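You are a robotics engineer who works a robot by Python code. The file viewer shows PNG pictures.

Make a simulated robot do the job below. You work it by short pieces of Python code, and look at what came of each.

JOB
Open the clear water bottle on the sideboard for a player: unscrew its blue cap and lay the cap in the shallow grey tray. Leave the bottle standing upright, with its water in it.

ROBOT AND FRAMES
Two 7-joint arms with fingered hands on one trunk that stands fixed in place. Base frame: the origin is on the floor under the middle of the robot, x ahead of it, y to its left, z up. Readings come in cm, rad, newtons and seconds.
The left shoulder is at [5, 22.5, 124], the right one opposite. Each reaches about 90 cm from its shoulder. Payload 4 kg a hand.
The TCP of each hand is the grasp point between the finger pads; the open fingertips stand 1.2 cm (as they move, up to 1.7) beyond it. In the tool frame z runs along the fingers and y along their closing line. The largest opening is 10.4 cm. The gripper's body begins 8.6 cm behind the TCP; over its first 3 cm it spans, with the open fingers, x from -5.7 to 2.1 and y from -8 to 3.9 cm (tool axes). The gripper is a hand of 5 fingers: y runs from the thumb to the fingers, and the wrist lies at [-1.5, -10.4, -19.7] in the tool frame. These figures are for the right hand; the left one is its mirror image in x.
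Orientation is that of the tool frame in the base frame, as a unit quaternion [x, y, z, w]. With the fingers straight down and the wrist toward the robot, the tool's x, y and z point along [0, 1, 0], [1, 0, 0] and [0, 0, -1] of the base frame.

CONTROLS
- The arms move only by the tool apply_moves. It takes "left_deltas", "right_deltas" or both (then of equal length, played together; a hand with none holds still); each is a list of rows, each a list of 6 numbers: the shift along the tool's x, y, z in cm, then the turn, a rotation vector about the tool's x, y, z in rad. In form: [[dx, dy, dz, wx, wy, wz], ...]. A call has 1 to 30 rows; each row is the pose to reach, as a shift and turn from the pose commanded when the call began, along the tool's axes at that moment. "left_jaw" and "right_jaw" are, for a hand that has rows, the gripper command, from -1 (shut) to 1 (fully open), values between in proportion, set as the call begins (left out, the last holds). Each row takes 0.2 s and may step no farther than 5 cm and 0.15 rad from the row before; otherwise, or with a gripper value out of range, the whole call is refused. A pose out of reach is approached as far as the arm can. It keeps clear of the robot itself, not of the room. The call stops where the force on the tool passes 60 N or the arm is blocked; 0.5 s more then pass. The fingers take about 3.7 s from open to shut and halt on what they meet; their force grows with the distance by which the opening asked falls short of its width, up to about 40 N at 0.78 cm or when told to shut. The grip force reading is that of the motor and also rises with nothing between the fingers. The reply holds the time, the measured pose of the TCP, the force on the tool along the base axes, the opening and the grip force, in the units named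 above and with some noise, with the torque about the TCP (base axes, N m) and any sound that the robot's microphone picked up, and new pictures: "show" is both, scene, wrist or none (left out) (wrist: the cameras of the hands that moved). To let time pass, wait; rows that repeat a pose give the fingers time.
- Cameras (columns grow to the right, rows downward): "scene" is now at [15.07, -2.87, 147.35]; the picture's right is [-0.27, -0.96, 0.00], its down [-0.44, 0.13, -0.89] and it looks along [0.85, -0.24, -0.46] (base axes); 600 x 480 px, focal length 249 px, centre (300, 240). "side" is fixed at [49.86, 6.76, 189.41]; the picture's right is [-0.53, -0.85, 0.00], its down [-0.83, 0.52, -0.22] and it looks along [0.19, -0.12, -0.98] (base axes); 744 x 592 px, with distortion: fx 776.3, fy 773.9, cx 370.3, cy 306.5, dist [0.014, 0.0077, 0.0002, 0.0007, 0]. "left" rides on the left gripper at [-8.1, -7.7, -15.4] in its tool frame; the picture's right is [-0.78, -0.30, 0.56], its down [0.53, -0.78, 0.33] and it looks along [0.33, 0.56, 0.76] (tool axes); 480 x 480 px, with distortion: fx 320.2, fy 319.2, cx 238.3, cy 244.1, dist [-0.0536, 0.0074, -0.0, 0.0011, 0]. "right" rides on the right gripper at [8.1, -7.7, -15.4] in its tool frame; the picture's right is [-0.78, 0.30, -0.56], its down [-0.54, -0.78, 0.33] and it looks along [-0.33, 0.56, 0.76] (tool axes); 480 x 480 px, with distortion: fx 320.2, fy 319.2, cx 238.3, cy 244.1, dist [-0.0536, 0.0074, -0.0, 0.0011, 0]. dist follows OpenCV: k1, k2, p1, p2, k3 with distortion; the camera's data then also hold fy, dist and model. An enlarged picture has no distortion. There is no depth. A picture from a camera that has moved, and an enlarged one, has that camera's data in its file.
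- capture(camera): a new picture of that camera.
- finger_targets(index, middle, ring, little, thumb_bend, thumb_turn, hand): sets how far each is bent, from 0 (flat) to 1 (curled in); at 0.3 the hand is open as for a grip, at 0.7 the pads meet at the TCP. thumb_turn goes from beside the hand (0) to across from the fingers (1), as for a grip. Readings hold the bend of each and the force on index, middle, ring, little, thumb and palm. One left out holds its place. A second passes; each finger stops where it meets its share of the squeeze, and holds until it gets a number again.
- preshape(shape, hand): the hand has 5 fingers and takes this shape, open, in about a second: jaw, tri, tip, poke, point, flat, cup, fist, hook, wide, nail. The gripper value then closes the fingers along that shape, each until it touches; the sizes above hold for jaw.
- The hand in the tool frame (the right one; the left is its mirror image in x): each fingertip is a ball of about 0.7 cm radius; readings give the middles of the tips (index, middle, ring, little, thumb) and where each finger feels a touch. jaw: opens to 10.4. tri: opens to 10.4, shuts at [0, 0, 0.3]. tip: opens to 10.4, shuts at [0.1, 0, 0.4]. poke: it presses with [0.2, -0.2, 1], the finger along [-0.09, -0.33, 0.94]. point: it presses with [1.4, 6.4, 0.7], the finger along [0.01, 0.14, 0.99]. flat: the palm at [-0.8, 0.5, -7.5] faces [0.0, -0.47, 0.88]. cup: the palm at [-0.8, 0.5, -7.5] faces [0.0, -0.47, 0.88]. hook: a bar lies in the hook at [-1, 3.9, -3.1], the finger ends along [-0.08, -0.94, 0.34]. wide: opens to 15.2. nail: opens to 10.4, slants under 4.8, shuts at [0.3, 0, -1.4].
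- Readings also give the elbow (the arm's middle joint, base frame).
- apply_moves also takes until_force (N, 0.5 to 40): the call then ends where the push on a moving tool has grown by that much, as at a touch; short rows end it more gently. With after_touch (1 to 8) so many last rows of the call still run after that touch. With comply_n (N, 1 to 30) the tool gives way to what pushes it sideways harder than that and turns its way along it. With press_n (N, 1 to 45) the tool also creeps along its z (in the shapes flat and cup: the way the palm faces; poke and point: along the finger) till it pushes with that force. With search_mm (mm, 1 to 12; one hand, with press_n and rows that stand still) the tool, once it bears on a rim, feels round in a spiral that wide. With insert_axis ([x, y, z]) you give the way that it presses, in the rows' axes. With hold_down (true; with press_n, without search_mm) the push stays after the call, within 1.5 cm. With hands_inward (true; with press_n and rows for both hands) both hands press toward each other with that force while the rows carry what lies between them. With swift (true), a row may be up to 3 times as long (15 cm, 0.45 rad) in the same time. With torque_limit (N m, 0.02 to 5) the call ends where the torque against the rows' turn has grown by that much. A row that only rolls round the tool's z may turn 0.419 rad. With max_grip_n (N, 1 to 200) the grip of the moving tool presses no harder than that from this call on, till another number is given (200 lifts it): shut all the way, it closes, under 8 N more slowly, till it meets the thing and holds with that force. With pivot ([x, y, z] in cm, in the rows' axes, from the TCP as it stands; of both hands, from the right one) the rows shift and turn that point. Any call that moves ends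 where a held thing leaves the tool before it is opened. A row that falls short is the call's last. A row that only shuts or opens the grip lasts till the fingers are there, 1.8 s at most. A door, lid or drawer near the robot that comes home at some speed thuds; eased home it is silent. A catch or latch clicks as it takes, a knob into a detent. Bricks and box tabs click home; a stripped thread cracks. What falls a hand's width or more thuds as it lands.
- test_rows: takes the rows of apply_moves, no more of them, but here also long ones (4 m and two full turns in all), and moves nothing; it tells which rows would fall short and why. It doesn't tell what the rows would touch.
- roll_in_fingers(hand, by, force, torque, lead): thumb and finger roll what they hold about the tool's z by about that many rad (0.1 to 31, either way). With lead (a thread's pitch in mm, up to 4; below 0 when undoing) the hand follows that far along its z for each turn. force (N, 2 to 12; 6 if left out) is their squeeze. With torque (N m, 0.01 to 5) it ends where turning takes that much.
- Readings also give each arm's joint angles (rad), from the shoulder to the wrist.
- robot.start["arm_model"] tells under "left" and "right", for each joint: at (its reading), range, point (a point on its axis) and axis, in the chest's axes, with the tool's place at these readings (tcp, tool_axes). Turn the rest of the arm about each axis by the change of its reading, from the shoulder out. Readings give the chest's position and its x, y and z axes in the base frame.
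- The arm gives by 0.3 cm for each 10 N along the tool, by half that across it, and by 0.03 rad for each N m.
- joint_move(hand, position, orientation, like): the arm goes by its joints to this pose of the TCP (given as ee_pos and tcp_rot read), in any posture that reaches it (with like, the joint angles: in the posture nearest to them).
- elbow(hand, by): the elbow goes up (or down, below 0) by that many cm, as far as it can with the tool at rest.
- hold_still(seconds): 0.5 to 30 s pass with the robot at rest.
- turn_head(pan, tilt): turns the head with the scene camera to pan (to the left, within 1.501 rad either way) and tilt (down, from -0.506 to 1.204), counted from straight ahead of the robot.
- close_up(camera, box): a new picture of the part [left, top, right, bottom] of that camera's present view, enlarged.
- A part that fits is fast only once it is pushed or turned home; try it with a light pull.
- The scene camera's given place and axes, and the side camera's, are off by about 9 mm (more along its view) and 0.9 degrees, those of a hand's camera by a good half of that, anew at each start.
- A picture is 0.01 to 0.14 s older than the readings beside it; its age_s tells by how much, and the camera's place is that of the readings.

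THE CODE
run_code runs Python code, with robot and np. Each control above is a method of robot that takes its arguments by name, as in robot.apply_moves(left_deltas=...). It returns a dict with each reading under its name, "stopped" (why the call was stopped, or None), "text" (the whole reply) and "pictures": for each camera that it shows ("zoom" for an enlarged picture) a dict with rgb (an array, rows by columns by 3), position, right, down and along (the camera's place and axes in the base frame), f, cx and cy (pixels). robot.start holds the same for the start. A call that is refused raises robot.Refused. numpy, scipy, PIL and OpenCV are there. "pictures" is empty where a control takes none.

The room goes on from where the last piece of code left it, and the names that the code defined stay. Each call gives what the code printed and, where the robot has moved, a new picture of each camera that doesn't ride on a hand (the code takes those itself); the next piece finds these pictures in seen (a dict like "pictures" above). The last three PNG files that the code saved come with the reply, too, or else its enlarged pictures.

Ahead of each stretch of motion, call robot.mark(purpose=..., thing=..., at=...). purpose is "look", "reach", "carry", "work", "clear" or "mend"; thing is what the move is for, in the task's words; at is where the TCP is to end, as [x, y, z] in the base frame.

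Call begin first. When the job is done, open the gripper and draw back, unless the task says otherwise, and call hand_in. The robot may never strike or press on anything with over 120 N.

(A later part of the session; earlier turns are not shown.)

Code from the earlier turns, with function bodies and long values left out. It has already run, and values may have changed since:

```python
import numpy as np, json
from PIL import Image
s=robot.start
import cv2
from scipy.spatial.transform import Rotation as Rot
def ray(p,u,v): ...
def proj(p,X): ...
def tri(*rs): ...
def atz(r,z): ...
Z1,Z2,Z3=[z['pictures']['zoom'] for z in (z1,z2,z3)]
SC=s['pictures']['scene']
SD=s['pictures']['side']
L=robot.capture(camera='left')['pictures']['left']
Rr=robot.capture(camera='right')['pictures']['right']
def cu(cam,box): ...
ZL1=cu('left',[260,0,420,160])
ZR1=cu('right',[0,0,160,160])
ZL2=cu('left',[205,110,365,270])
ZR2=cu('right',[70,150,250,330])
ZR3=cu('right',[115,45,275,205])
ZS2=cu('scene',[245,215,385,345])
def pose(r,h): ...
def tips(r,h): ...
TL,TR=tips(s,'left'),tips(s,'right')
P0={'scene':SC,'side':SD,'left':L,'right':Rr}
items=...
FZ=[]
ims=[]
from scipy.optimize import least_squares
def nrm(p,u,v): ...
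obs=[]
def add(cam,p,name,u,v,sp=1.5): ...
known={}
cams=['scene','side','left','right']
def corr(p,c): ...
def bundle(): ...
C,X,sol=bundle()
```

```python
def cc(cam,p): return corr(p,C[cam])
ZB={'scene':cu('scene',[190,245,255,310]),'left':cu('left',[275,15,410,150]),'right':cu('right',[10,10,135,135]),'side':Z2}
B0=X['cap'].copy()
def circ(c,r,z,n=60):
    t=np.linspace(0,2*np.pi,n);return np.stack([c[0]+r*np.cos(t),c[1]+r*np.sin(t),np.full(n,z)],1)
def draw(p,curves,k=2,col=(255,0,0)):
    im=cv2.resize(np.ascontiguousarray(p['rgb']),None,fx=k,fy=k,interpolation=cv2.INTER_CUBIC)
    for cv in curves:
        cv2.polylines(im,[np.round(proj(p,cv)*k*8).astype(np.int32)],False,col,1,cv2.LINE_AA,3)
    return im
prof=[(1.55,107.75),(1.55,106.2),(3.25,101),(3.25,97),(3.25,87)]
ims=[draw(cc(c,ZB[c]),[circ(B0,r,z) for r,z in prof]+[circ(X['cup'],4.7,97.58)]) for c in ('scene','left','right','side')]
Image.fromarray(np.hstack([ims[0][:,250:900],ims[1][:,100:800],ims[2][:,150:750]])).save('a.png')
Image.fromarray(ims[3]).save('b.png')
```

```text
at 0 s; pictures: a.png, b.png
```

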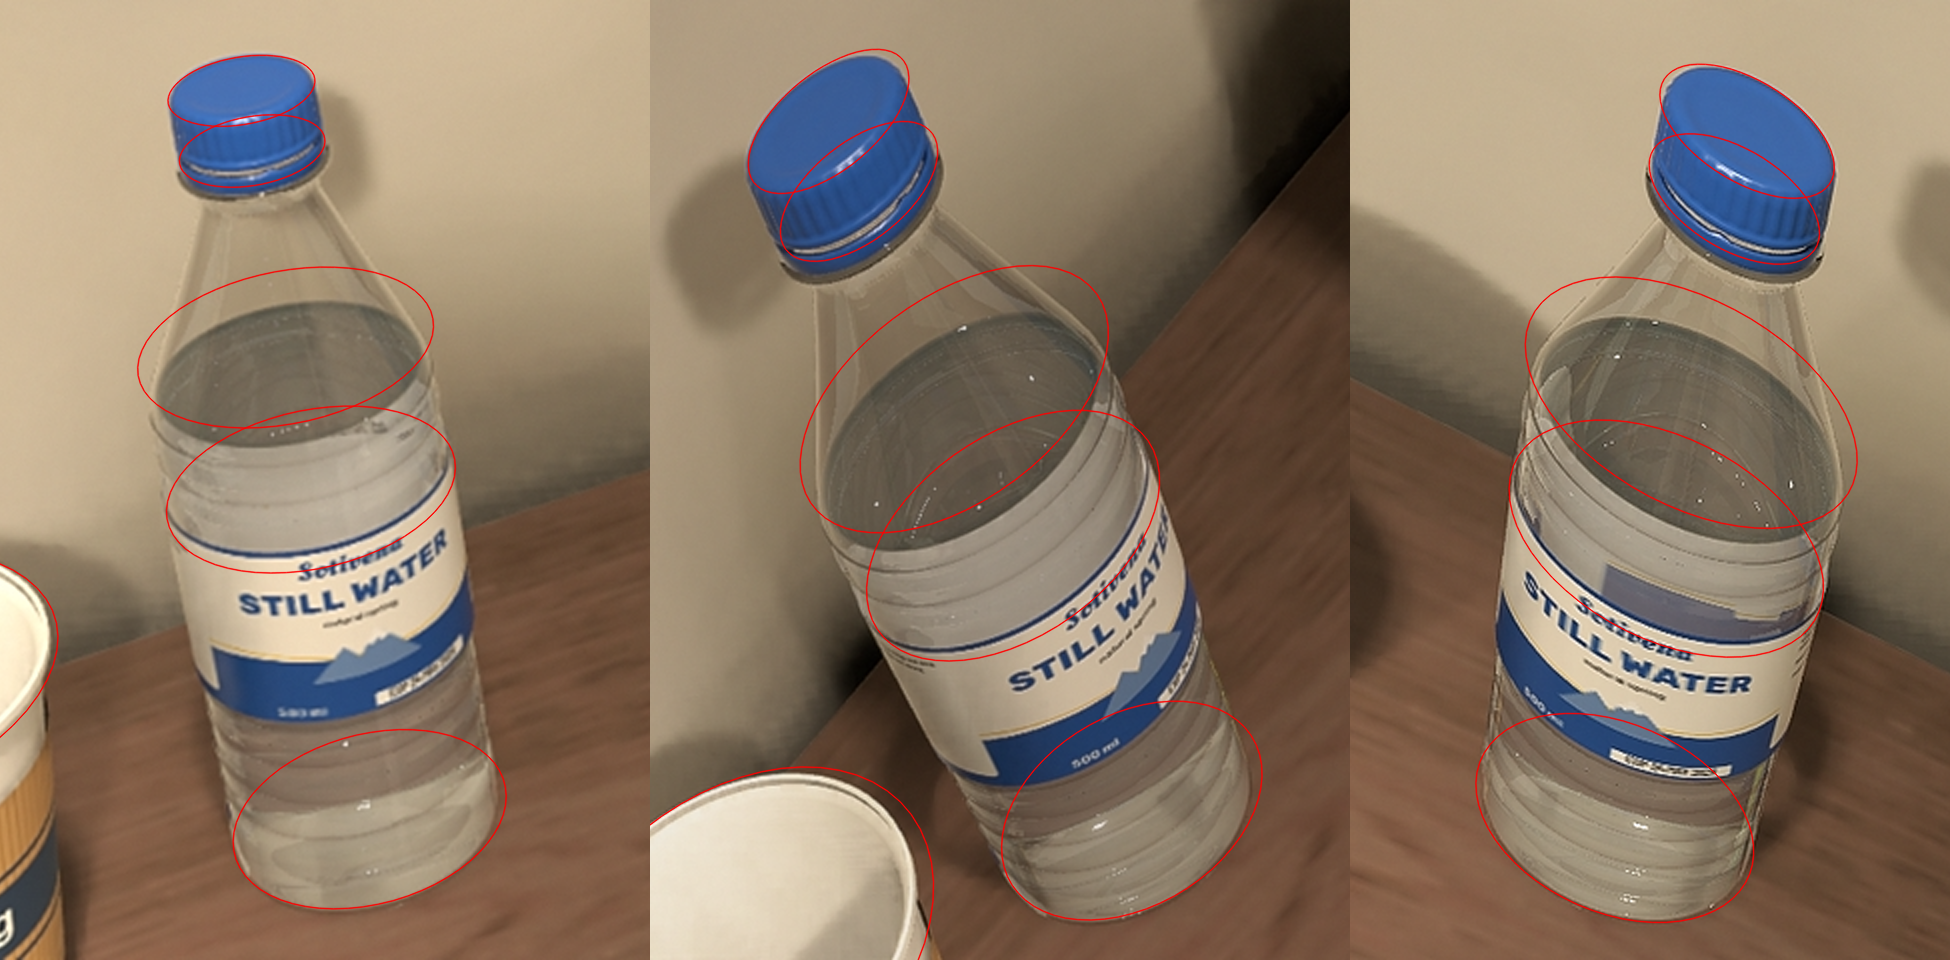

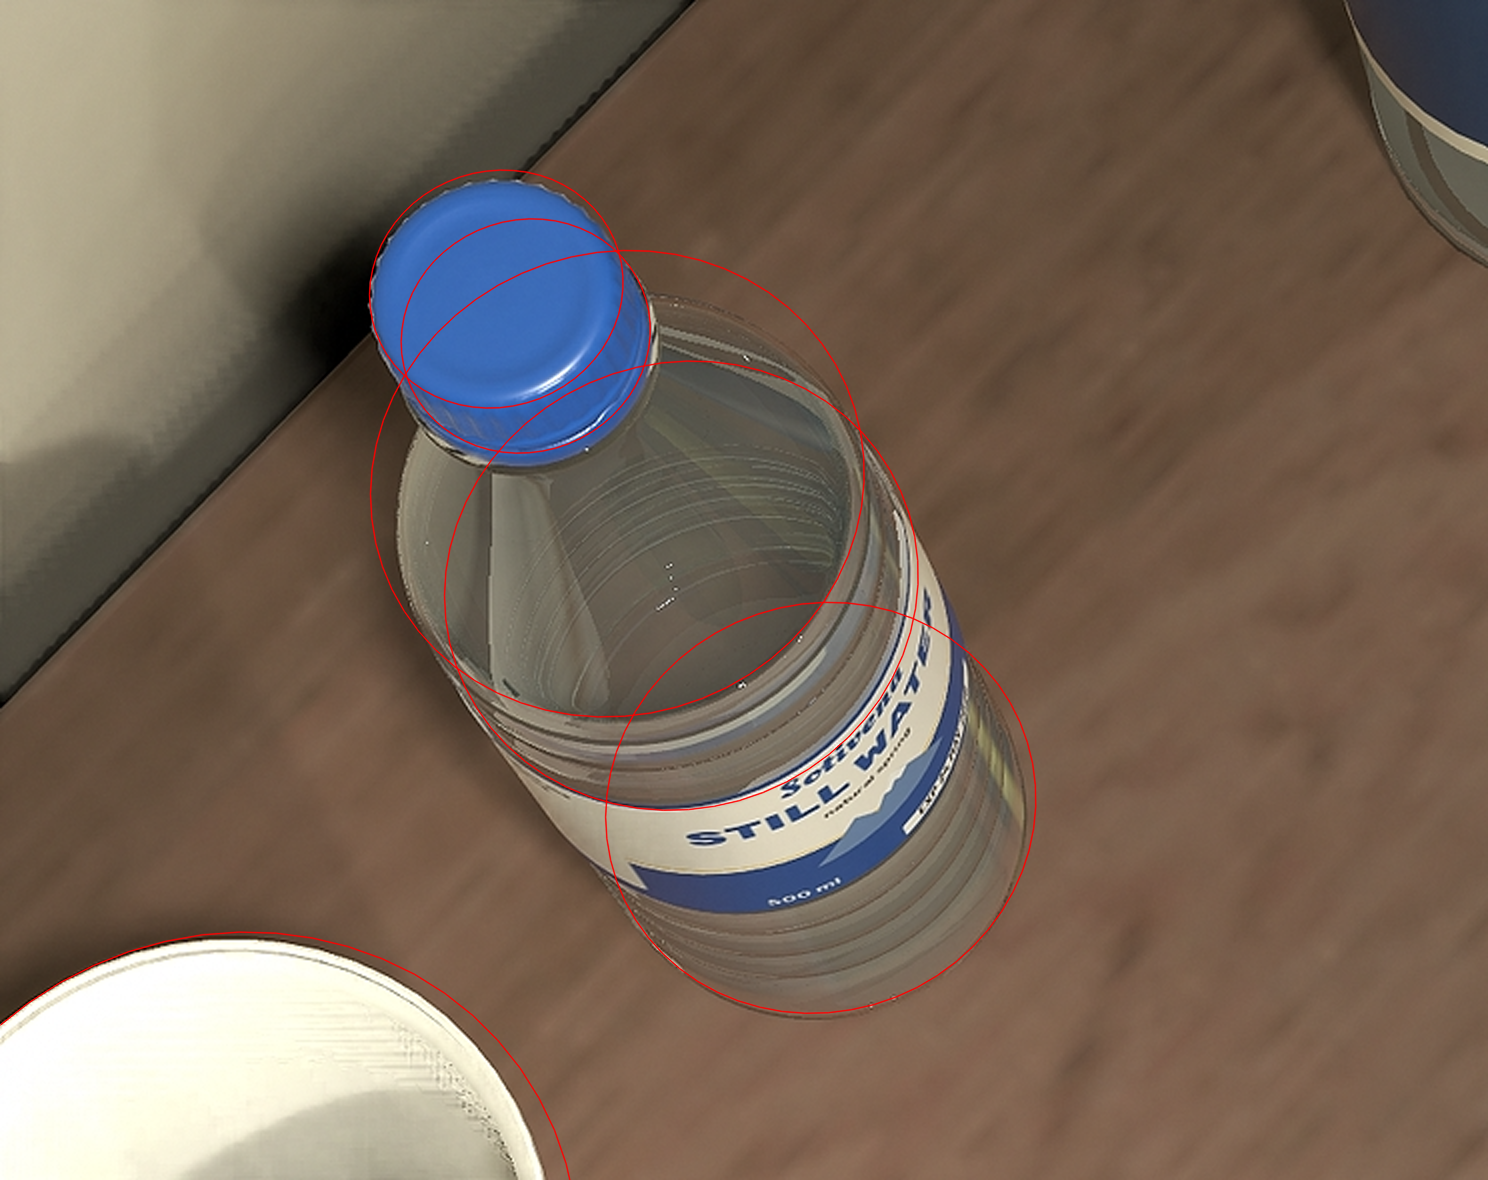

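```python
HZ={'sl':cu('scene',[20,225,150,335]),'dl':cu('side',[40,440,230,591]),'sr':cu('scene',[290,150,420,260]),'dr':cu('side',[520,150,744,345])}
def handmodel(h='left'):
    # polylines (tool frame of right hand) with radii
    F=[([[0.9,2.4,-6.4],[0.95,5.9,-3.9],[0.8,6.4,-1.4],[0.6,5.9,0.3]],0.9),
       ([[-1.0,2.5,-6.6],[-1.05,6.3,-4.0],[-1.1,6.6,-1.4],[-1.1,5.9,0.4]],0.9),
       ([[-2.8,2.3,-6.7],[-2.9,6.0,-4.3],[-2.85,6.5,-1.8],[-2.8,6.0,0.0]],0.9),
       ([[-4.5,1.7,-7.2],[-4.6,4.9,-5.2],[-4.5,5.7,-3.4],[-4.3,5.7,-1.9]],0.85),
       ([[0,-3.2,-9.0],[0,-5.2,-4.6]],1.6),([[0,-5.2,-4.6],[0,-5.8,-1.9],[0,-6,0.2]],0.95),
       ([[-4.4,1.5,-7.6],[-4.2,-3.5,-10.8]],1.4),([[0.9,2.2,-7.2],[0.5,-3.5,-10.8]],1.4),
       ([[-1.5,-4.5,-11.8],[-1.5,-7.1,-15.3]],3.8),([[-1.5,-10.4,-19.7],[-1.5,-10.4,-19.7]],4.5),([[8.1,-7.7,-15.4],[8.6,-8.6,-16.6]],2.2)]
    m=np.array([-1 if h=='left' else 1,1,1])
    return [(np.array(a,float)*m,r) for a,r in F]
ims=[]
for k,cam,h in (('sl','scene','left'),('dl','side','left'),('sr','scene','right'),('dr','side','right')):
    p,R=pose(s,h)
    im=draw(cc(cam,HZ[k]),[p+R.apply(a) for a,r in handmodel(h)])
    ims.append(cv2.resize(im,(900,720),interpolation=cv2.INTER_AREA))
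Image.fromarray(np.vstack([np.hstack(ims[:2]),np.hstack(ims[2:])])).save('a.png')
```

```text
at 0 s; pictures: a.png
```

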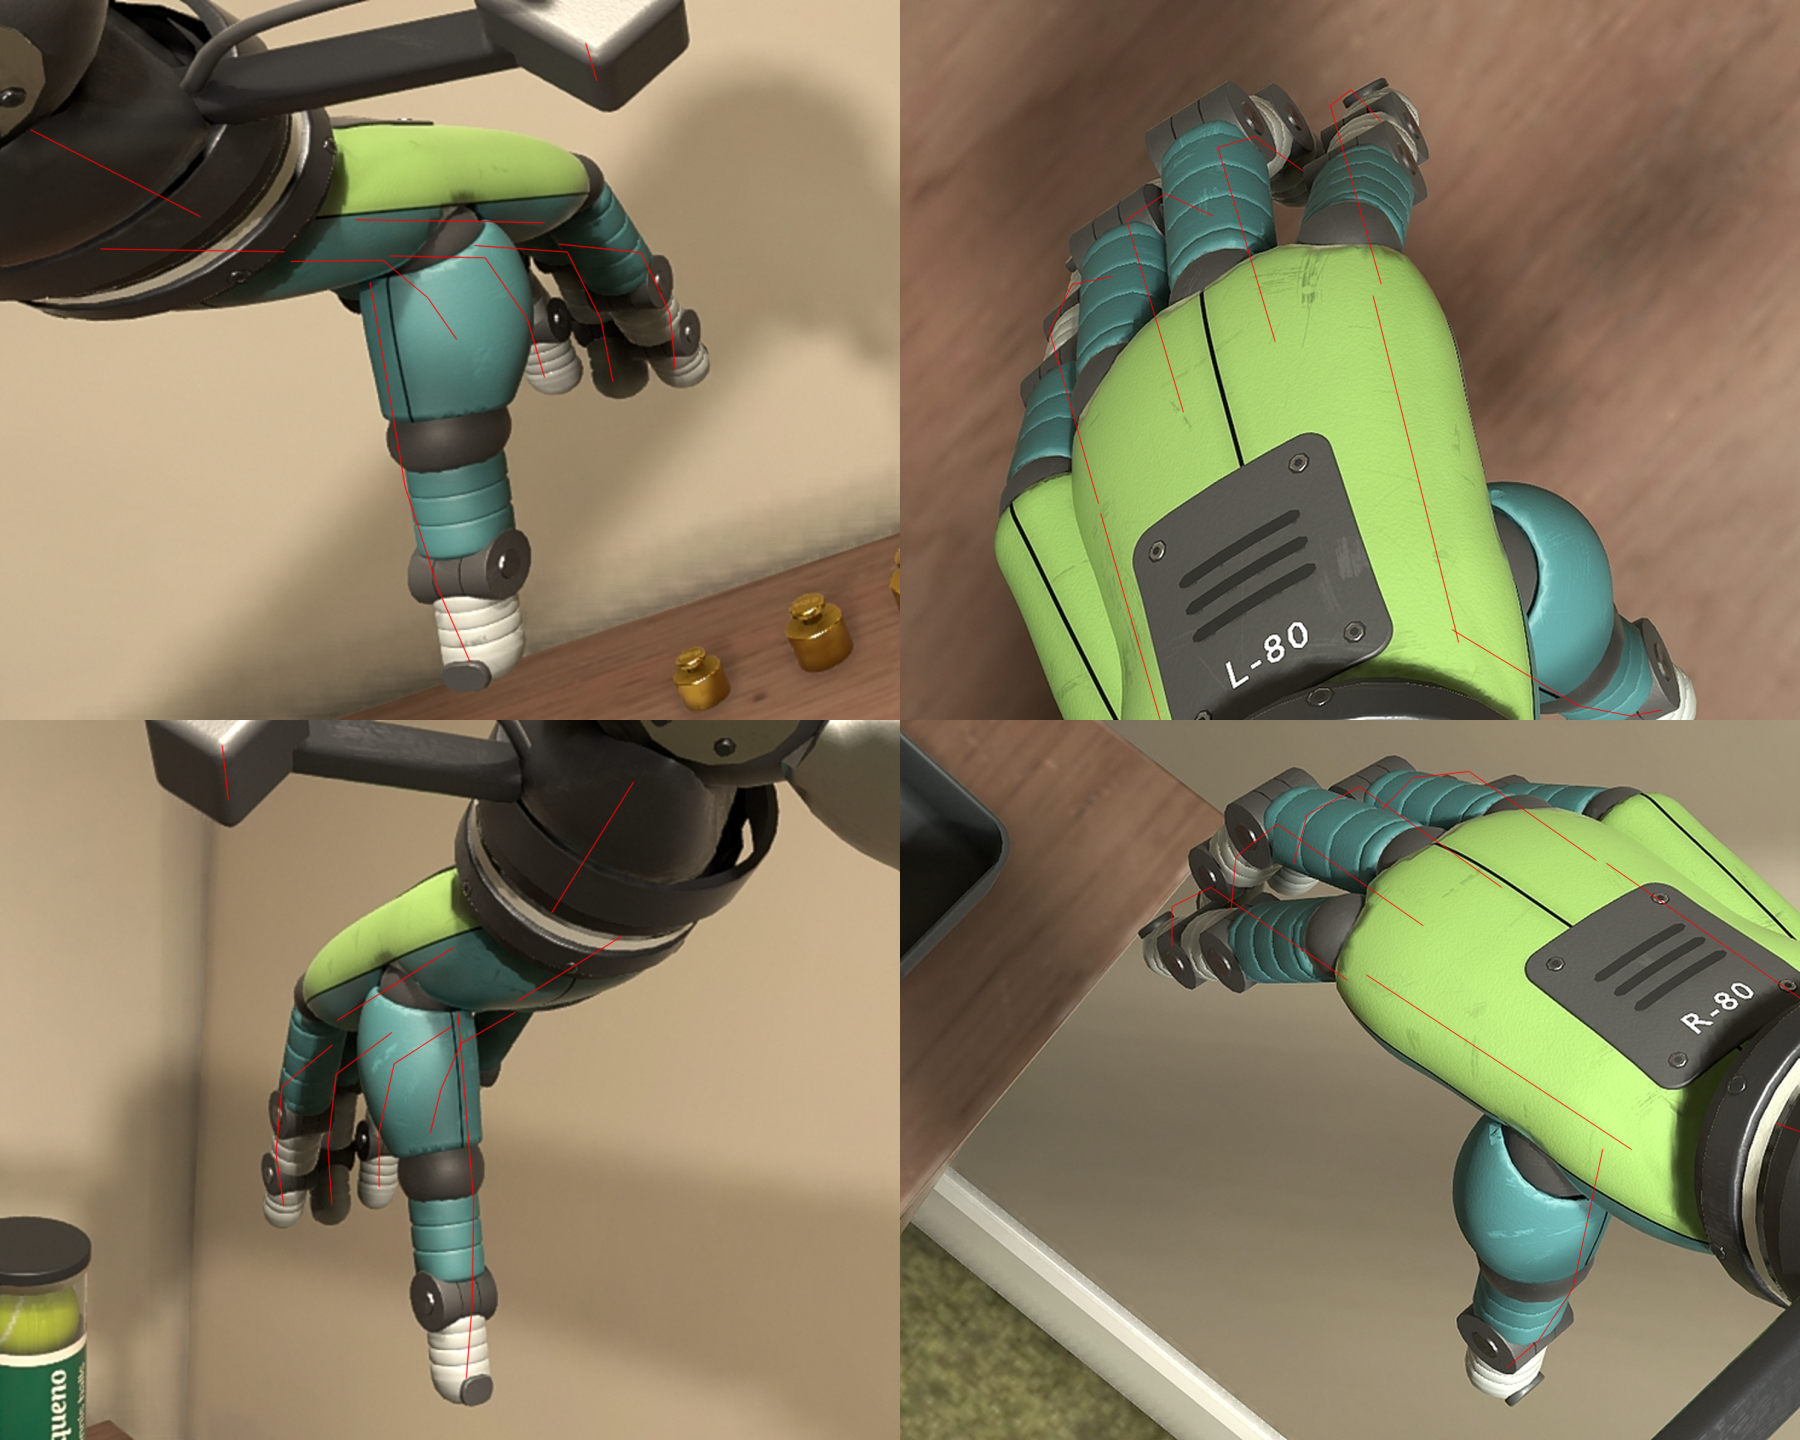

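```python
TZ=86.4;CUP=X['cup'].copy()
def handpts(h,skip=()):
    P=[];Rd=[];I=[]
    for j,(a,r) in enumerate(handmodel(h)):
        if j in skip: continue
        for i in range(len(a)-1):
            for t in np.linspace(0,1,6): P.append(a[i]*(1-t)+a[i+1]*t);Rd.append(r);I.append(j)
    return np.array(P),np.array(Rd),np.array(I)
def cupdist(W):
    r=np.hypot(W[:,0]-CUP[0],W[:,1]-CUP[1]);z=W[:,2]
    Q=np.stack([r,z],1)
    def seg(a,b):
        a=np.array(a);b=np.array(b);t=np.clip((Q-a)@(b-a)/((b-a)@(b-a)),0,1);return np.linalg.norm(Q-a-t[:,None]*(b-a),axis=1)
    d=np.minimum(seg((0,97.7),(4.6,97.7)),seg((4.6,97.7),(3.2,TZ)))
    ins=(z<97.7)&(r<3.2+1.4*(z-TZ)/11.3)
    return np.where(ins,-d,d)
def Rleft(az,pit,roll):
    R0=Rot.from_matrix(np.array([[0,0,-1],[0,1,0],[1,0,0]],float).T)
    return Rot.from_euler('z',az,degrees=True)*Rot.from_euler('x',roll,degrees=True)*Rot.from_euler('y',pit,degrees=True)*R0
SHL=np.array([4.89,22.48,124.04]);SHR=np.array([4.89,-22.52,124.04])
HP,HR,HI=handpts('left')
for z in (99.0,98.0):
  for roll in (0,8):
    for pit in (10,20,30,40):
        out=[]
        for az in (-40,-35,-30,-25,-20):
            R=Rleft(az,pit,roll);p=np.array([B0[0],B0[1],z])
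            d=cupdist(p+R.apply(HP))-HR
            w=np.linalg.norm(p+R.apply([1.5,-10.4,-19.7])-SHL)
            out.append('az%d w%.1f c%.1f/%.1f'%(az,w,d.min(),d[(HI!=2)&(HI!=3)].min()))
        print(z,roll,pit,' | '.join(out))
cmd={h:pose(s,h) for h in ('left','right')}
def row(h,p,R,base=None):
    p0,R0=base or cmd[h]
    return list(R0.inv().apply(np.array(p)-p0))+list((R0.inv()*R).as_rotvec())
for az in (-40,-35,-30,-25,-20):
    print(az,robot.test_rows(left_deltas=[row('left',[B0[0]-12,B0[1]+3,106],Rleft(az,30,5)),row('left',[B0[0],B0[1],99],Rleft(az,30,5))])['text'])
```

```text
99.0 0 10 az-40 w67.3 c-2.4/-2.4 | az-35 w67.3 c-1.9/-1.9 | az-30 w67.6 c-1.5/-1.2 | az-25 w68.0 c-1.5/-0.6 | az-20 w68.7 c-1.6/0.1
99.0 0 20 az-40 w66.7 c-1.8/-1.6 | az-35 w66.8 c-1.9/-1.6 | az-30 w67.1 c-2.0/-1.5 | az-25 w67.5 c-2.1/-0.8 | az-20 w68.2 c-2.1/-0.1
99.0 0 30 az-40 w66.8 c-1.1/-0.1 | az-35 w67.0 c-1.3/-0.1 | az-30 w67.3 c-1.4/-0.1 | az-25 w67.8 c-1.6/0.0 | az-20 w68.5 c-1.6/0.4
99.0 0 40 az-40 w67.7 c-0.4/1.4 | az-35 w67.9 c-0.7/1.4 | az-30 w68.3 c-1.0/1.4 | az-25 w68.9 c-1.1/1.5 | az-20 w69.6 c-1.2/1.6
99.0 8 10 az-40 w67.7 c-2.7/-2.7 | az-35 w67.8 c-2.2/-2.2 | az-30 w68.0 c-1.8/-1.7 | az-25 w68.5 c-1.8/-1.0 | az-20 w69.2 c-1.9/-0.3
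99.0 8 20 az-40 w66.9 c-1.4/-1.4 | az-35 w67.0 c-1.4/-1.4 | az-30 w67.3 c-1.5/-1.4 | az-25 w67.9 c-1.5/-1.0 | az-20 w68.6 c-1.6/-0.3
99.0 8 30 az-40 w66.7 c-0.5/0.1 | az-35 w67.0 c-0.7/0.1 | az-30 w67.4 c-0.9/0.1 | az-25 w68.1 c-1.0/0.2 | az-20 w68.9 c-1.2/0.6
99.0 8 40 az-40 w67.3 c0.3/1.6 | az-35 w67.7 c-0.1/1.6 | az-30 w68.3 c-0.4/1.6 | az-25 w69.0 c-0.6/1.7 | az-20 w69.9 c-0.8/2.0
98.0 0 10 az-40 w67.6 c-2.2/-2.2 | az-35 w67.7 c-1.7/-1.7 | az-30 w67.9 c-1.4/-1.1 | az-25 w68.4 c-1.4/-0.8 | az-20 w69.0 c-1.4/-0.9
98.0 0 20 az-40 w67.0 c-2.6/-2.6 | az-35 w67.1 c-2.1/-2.1 | az-30 w67.4 c-2.0/-1.4 | az-25 w67.8 c-2.0/-0.7 | az-20 w68.5 c-1.9/-0.3
98.0 0 30 az-40 w67.1 c-1.7/-1.1 | az-35 w67.2 c-1.9/-1.1 | az-30 w67.6 c-2.0/-1.1 | az-25 w68.1 c-2.1/-0.8 | az-20 w68.8 c-2.1/-0.1
98.0 0 40 az-40 w67.9 c-1.1/0.4 | az-35 w68.1 c-1.3/0.4 | az-30 w68.5 c-1.5/0.4 | az-25 w69.1 c-1.6/0.5 | az-20 w69.8 c-1.8/0.8
98.0 8 10 az-40 w68.1 c-2.6/-2.6 | az-35 w68.1 c-2.1/-2.1 | az-30 w68.4 c-1.7/-1.5 | az-25 w68.9 c-1.7/-0.9 | az-20 w69.5 c-1.8/-0.2
98.0 8 20 az-40 w67.2 c-2.4/-2.4 | az-35 w67.3 c-2.3/-2.3 | az-30 w67.7 c-2.2/-1.6 | az-25 w68.2 c-2.2/-0.9 | az-20 w69.0 c-2.2/-0.2
98.0 8 30 az-40 w67.0 c-1.2/-0.9 | az-35 w67.3 c-1.4/-0.9 | az-30 w67.7 c-1.5/-0.9 | az-25 w68.3 c-1.7/-0.7 | az-20 w69.1 c-1.8/0.0
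98.0 8 40 az-40 w67.6 c-0.6/0.6 | az-35 w67.9 c-0.8/0.6 | az-30 w68.5 c-1.0/0.6 | az-25 w69.2 c-1.2/0.8 | az-20 w70.1 c-1.3/1.1
-40 every row is in reach
left fingertips at the last pose, as now bent (base frame): [[92.9, 10.8, 99.9], [92.5, 11.5, 98.4], [91.7, 12.4, 97.1], [89.7, 13.7, 96.7], [85.1, 2.2, 98.4]]
-35 every row is in reach
left fingertips at the last pose, as now bent (base frame): [[92.5, 11.1, 99.9], [92.0, 11.8, 98.4], [91.2, 12.6, 97.1], [89.1, 13.8, 96.7], [85.5, 1.9, 98.4]]
-30 every row is in reach
left fingertips at the last pose, as now bent (base frame): [[92.1, 11.4, 99.9], [91.6, 12.0, 98.4], [90.7, 12.8, 97.1], [88.4, 13.8, 96.7], [86.0, 1.6, 98.4]]
-25 every row is in reach
left fingertips at the last pose, as now bent (base frame): [[91.7, 11.7, 99.9], [91.1, 12.2, 98.4], [90.1, 12.9, 97.1], [87.8, 13.7, 96.7], [86.4, 1.4, 98.4]]
-20 left hand would fall short: row 2 (row 2: the arm is stretched; short by 0.4 cm and 0.0 rad; no clear posture reaches the last pose from here)
left fingertips at the last pose, as now bent (base frame): [[91.3, 12.0, 99.9], [90.6, 12.4, 98.4], [89.6, 13.0, 97.1], [87.2, 13.6, 96.7], [86.9, 1.2, 98.4]]
at 0 s; pictures: scene, side
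```

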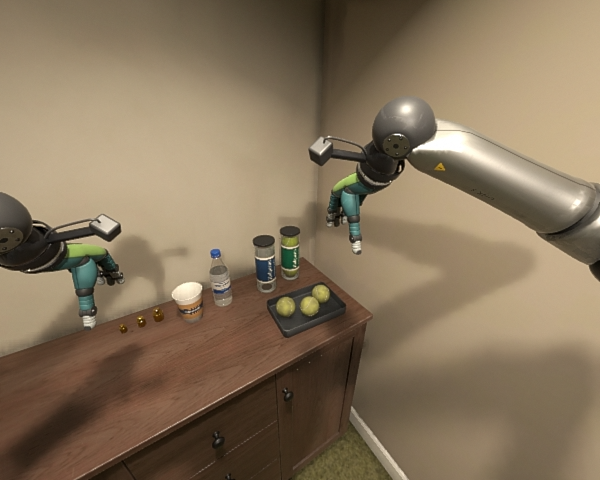

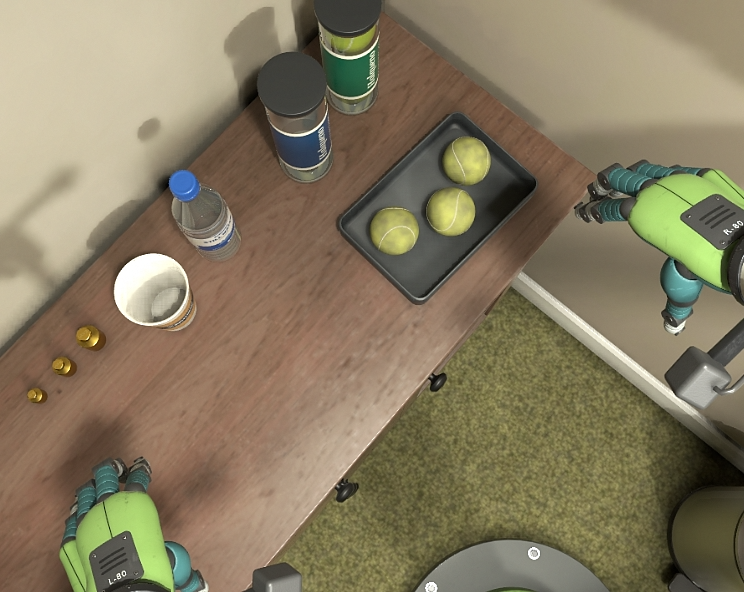

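```python
RD=Rot.from_matrix(np.array([[0,1,0],[1,0,0],[0,0,-1]],float).T)
def Rdown(phi): return Rot.from_euler('z',phi,degrees=True)*RD
HPr,HRr,HIr=handpts('right')
W=np.array([66.,1.])
for azl in (-35,-55,-75,-95):
    PL=np.r_[W,98.9]+Rleft(azl,37,4).apply(HP)
    out=[]
    for phi in range(-90,121,30):
        PR=np.r_[W,107.8]+Rdown(phi).apply(HPr)
        D=np.linalg.norm(PL[:,None]-PR[None],axis=2)-HR[:,None]-HRr[None]
        Dc=D[HI==10].min()
        i,j=np.unravel_index(D.argmin(),D.shape)
        out.append('%d: %.1f(%d,%d) cam %.1f'%(phi,D.min(),HI[i],HIr[j],Dc))
    print(azl,' | '.join(out))
for azl in (-60,-80):
  for ph0 in (-80,-60):
    Lr=[row('left',[83.6,10.5,103.8],Rleft(-35,37,4)),row('left',[B0[0],B0[1],98.9],Rleft(-35,37,4)),row('left',np.r_[W,98.9],Rleft(azl,37,4))]
    Rw=[[0]*6,[0]*6,[0]*6,row('right',np.r_[W,116],Rdown(ph0))]
    phs=list(range(ph0,131,20))
    for phi in phs: Rw.append(row('right',np.r_[W,107.8],Rdown(phi)))
    Lr+= [Lr[-1]]*(len(Rw)-3)
    print(azl,ph0,dict(enumerate(phs,5)),robot.test_rows(left_deltas=Lr,right_deltas=Rw)['text'].split('\n')[0])
```

```text
-35 -90: 2.6(7,5) cam 3.4 | -60: 1.2(7,5) cam 4.1 | -30: 0.6(7,5) cam 3.4 | 0: 1.3(7,5) cam 2.7 | 30: 3.0(10,4) cam 3.0 | 60: 3.5(0,0) cam 3.8 | 90: 2.2(7,0) cam 5.7 | 120: 1.1(7,0) cam 6.7
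-55 -90: 1.5(7,5) cam 3.9 | -60: 0.8(7,5) cam 3.9 | -30: 0.9(7,5) cam 2.8 | 0: 2.6(4,5) cam 2.8 | 30: 3.9(0,0) cam 4.2 | 60: 2.9(7,0) cam 4.6 | 90: 1.3(7,0) cam 7.1 | 120: 0.6(7,0) cam 5.7
-75 -90: 1.0(7,5) cam 4.1 | -60: 0.6(7,5) cam 3.0 | -30: 2.1(7,5) cam 2.7 | 0: 3.5(10,4) cam 3.5 | 30: 3.1(0,0) cam 4.0 | 60: 1.7(7,0) cam 6.9 | 90: 0.8(7,0) cam 6.3 | 120: 0.5(7,1) cam 3.9
-95 -90: 0.6(7,5) cam 3.4 | -60: 1.3(7,5) cam 2.7 | -30: 3.0(10,4) cam 3.0 | 0: 3.5(0,0) cam 3.8 | 30: 2.2(7,0) cam 5.7 | 60: 1.1(7,0) cam 6.7 | 90: 0.6(7,0) cam 4.8 | 120: 0.6(7,2) cam 3.0
-60 -80 {5: -80, 6: -60, 7: -40, 8: -20, 9: 0, 10: 20, 11: 40, 12: 60, 13: 80, 14: 100, 15: 120} right hand would fall short: row 12, 13, 14, 15 (row 12: joint 7 at its end (1 is at the shoulder); short by 0.0 cm and 0.244 rad; no clear posture reaches the last pose from here; it does with the tool turned by [0.262, -0.454, 0.0] rad about the base axes)
-60 -60 {5: -60, 6: -40, 7: -20, 8: 0, 9: 20, 10: 40, 11: 60, 12: 80, 13: 100, 14: 120} right hand would fall short: row 11, 12, 13, 14 (row 11: joint 7 at its end (1 is at the shoulder); short by 0.1 cm and 0.244 rad; no clear posture reaches the last pose from here; it does with the tool turned by [0.262, -0.454, 0.0] rad about the base axes)
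-80 -80 {5: -80, 6: -60, 7: -40, 8: -20, 9: 0, 10: 20, 11: 40, 12: 60, 13: 80, 14: 100, 15: 120} right hand would fall short: row 12, 13, 14, 15 (row 12: joint 7 at its end (1 is at the shoulder); short by 0.1 cm and 0.244 rad; no clear posture reaches the last pose from here; it does with the tool turned by [0.262, -0.454, 0.0] rad about the base axes)
-80 -60 {5: -60, 6: -40, 7: -20, 8: 0, 9: 20, 10: 40, 11: 60, 12: 80, 13: 100, 14: 120} right hand would fall short: row 11, 12, 13, 14 (row 11: joint 7 at its end (1 is at the shoulder); short by 0.0 cm and 0.244 rad; no clear posture reaches the last pose from here; it does with the tool turned by [0.262, -0.454, 0.0] rad about the base axes)
at 0 s; pictures: scene, side
```

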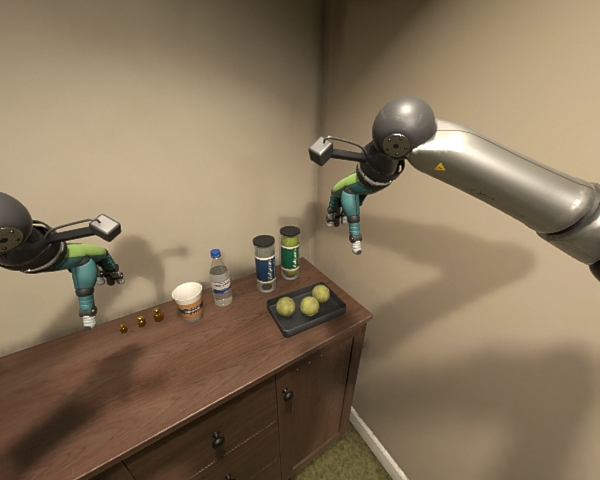

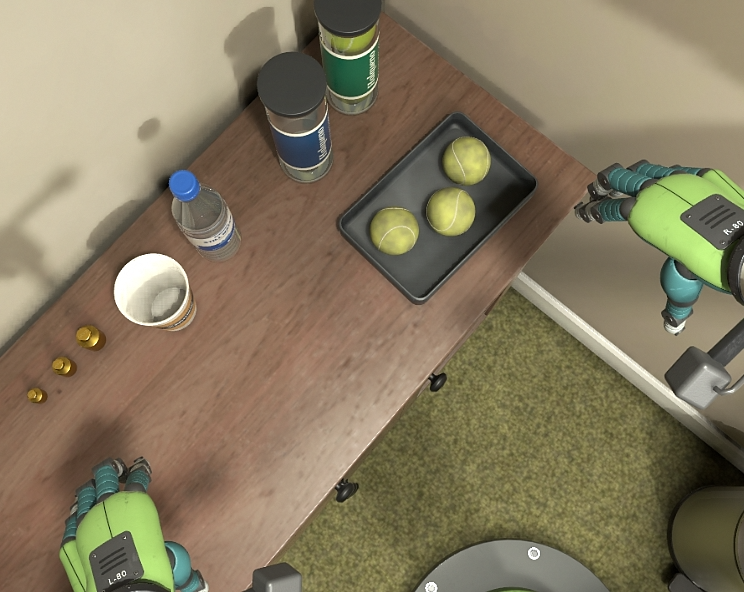

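```python
from scipy.interpolate import CubicSpline, PchipInterpolator
cmd={'left':(np.array([56.29,23.42,118.43]),RD),'right':(np.array([53.85,-21.06,127.19]),RD)}
def ease(n):
    t=np.arange(1,n+1)/n;a=0.3
    v=1/(1-a)
    return np.where(t<a,v*t*t/(2*a),np.where(t>1-a,1-v*(1-t)**2/(2*a),v*(t-a/2)))
def bez(P,t):
    P=[np.array(p,float) for p in P]
    while len(P)>1: P=[(1-t)*a+t*b for a,b in zip(P,P[1:])]
    return P[0]
def path(h,ctrl,R1=None,n=10,base=None):
    p0,R0=base or cmd[h]
    R1=R0 if R1 is None else R1
    ts=np.linspace(0,1,200);pts=np.array([bez([p0]+list(ctrl),t) for t in ts])
    L_=np.r_[0,np.cumsum(np.linalg.norm(np.diff(pts,axis=0),axis=1)+1e-9)];L_/=L_[-1]
    rv=(R1*R0.inv()).as_rotvec()
    return [(bez([p0]+list(ctrl),np.interp(e,L_,ts)),Rot.from_rotvec(rv*e)*R0) for e in ease(n)]
def rep(r,hs=('left','right')):
    print('t',r['time'],'stopped',r['stopped'])
    for h in hs:
        p,R=pose(r,h)
        print(h,'pos',p,'err',p-cmd[h][0],'rot err deg',np.degrees((R*cmd[h][1].inv()).as_rotvec()))
        for k in r:
            if k.startswith(h+'_') and k[len(h)+1:] not in('ee_pos','tcp_rot'): print('  ',k,np.array(r[k]).tolist())
    ex=[l for l in r['text'].split('\n') if not l.startswith(('left_','right_','chest','head','time'))]
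    print(ex)
def go(left=None,right=None,**kw):
    global last
    a={}
    if left: a['left_deltas']=[[float(x) for x in row('left',p,R)] for p,R in left]
    if right: a['right_deltas']=[[float(x) for x in row('right',p,R)] for p,R in right]
    r=robot.apply_moves(**a,**kw);last=r
    for h,pp in (('left',left),('right',right)):
        if pp: cmd[h]=(np.array(pp[-1][0]),pp[-1][1]) if not r['stopped'] else pose(r,h)
    return r
RG=Rleft(-35,37,4);PG=np.array([B0[0],B0[1],98.9])
PRE=PG+RG.apply([0,0,-8])
pl=path('left',[PG+RG.apply([0,0,-20]),PRE],RG,14)
print(PRE,min((cupdist(p+R.apply(HP))-HR).min() for p,R in pl))
t=robot.test_rows(left_deltas=[row('left',p,R) for p,R in pl]+[row('left',PG,RG)])['text'];print(t)
if t.startswith('every'):
    robot.mark(purpose='reach',thing='clear water bottle',at=PG.tolist())
    r=robot.preshape(shape='tri',hand='left')
    r=go(left=pl,show='wrist');rep(r,['left'])
    LP=r['pictures']['left']
    Image.fromarray(draw(cc('left',LP),[circ(B0,r_,z) for r_,z in prof]+[circ(CUP,4.55,97.58)])).save('a.png')
```

```text
[ 83.43  10.24 103.7 ] 3.2652999986072984
every row is in reach
left fingertips at the last pose, as now bent (base frame): [[92.6, 11.2, 99.6], [92.0, 11.9, 98.2], [91.0, 12.8, 97.1], [88.8, 14.0, 97.0], [85.6, 1.9, 98.4]]
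t 4.1 stopped None
left pos [ 83.47  10.33 103.79] err [0.04 0.09 0.09] rot err deg [ 0.25  0.14 -0.05]
   left_contact_force [-1.1, 0.7, -1.1]
   left_torque [-0.04, 0.0, 0.03]
   left_gripper_width 10.2
   left_grasp_force 0.1
   left_shape tri
   left_bend [0.31, 0.3, 0.95, 0.96, 0.3, 0.97]
   left_finger forces [0.0, 0.0, 0.0, 0.0, 0.1, 0.0]
   left_fingertips [[-0.75, 5.8, 0.3], [0.91, 5.89, 0.37], [2.6, -0.64, -5.52], [3.59, -0.78, -6.1], [-0.03, -6.06, 0.26]]
   left_joint angles [1.035, 0.178, -0.799, 1.073, -0.044, -1.007, 1.993]
   left_elbow [35.32, 27.38, 107.45]
["left joints allow a turn about the tool's z of: [2.269, -1.222]"]
at 4 s; pictures: scene, side, a.png
```

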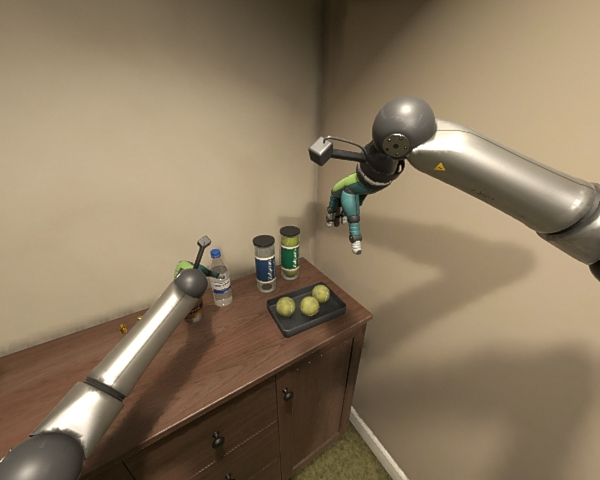

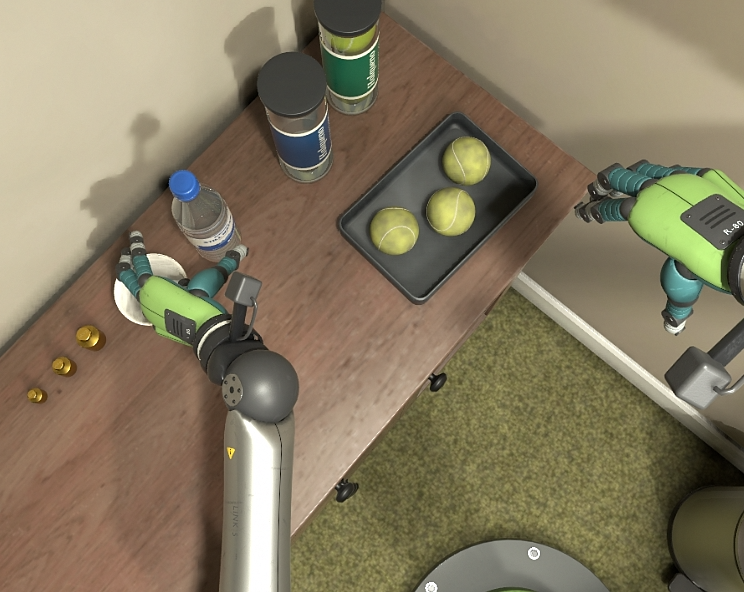

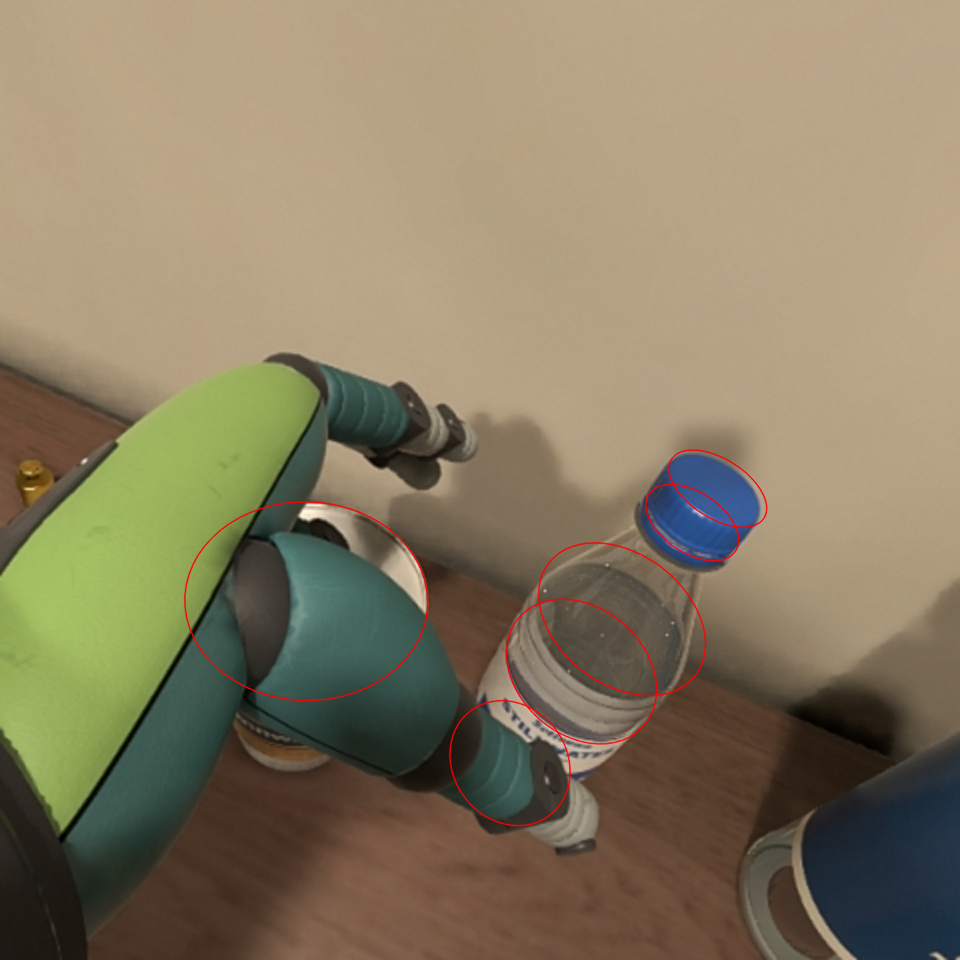

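```python
A1=cu('left',[305,205,405,305]);A2=cu('right',[0,0,140,140]);A3=cu('side',[90,160,300,380])
def trimodel(h):
    M=handmodel(h);m=np.array([-1 if h=='left' else 1,1,1])
    M[2]=(np.array([[-2.8,2.6,-6.9],[-2.7,2.6,-3.3],[-2.6,0.6,-3.6],[-2.6,-0.64,-5.5]])*m,0.9)
    M[3]=(np.array([[-4.5,1.9,-7.5],[-4.1,2.2,-4.2],[-3.8,0.3,-4.3],[-3.6,-0.8,-6.1]])*m,0.9)
    return M
p,R=pose(last,'left')
prof=[(1.5,107.6),(1.5,106.4),(3.2,99.8),(3.2,97),(3.1,87)]
cv_=[circ(B0,r_,z) for r_,z in prof]+[circ(CUP,4.55,97.58)]+[p+R.apply(a) for a,_ in trimodel('left')]
Image.fromarray(np.hstack([draw(cc('left',A1),cv_[:2]),draw(cc('right',A2),cv_)])).save('a.png')
Image.fromarray(draw(cc('side',A3),cv_)).save('b.png')
```

```text
at 4 s; pictures: a.png, b.png
```

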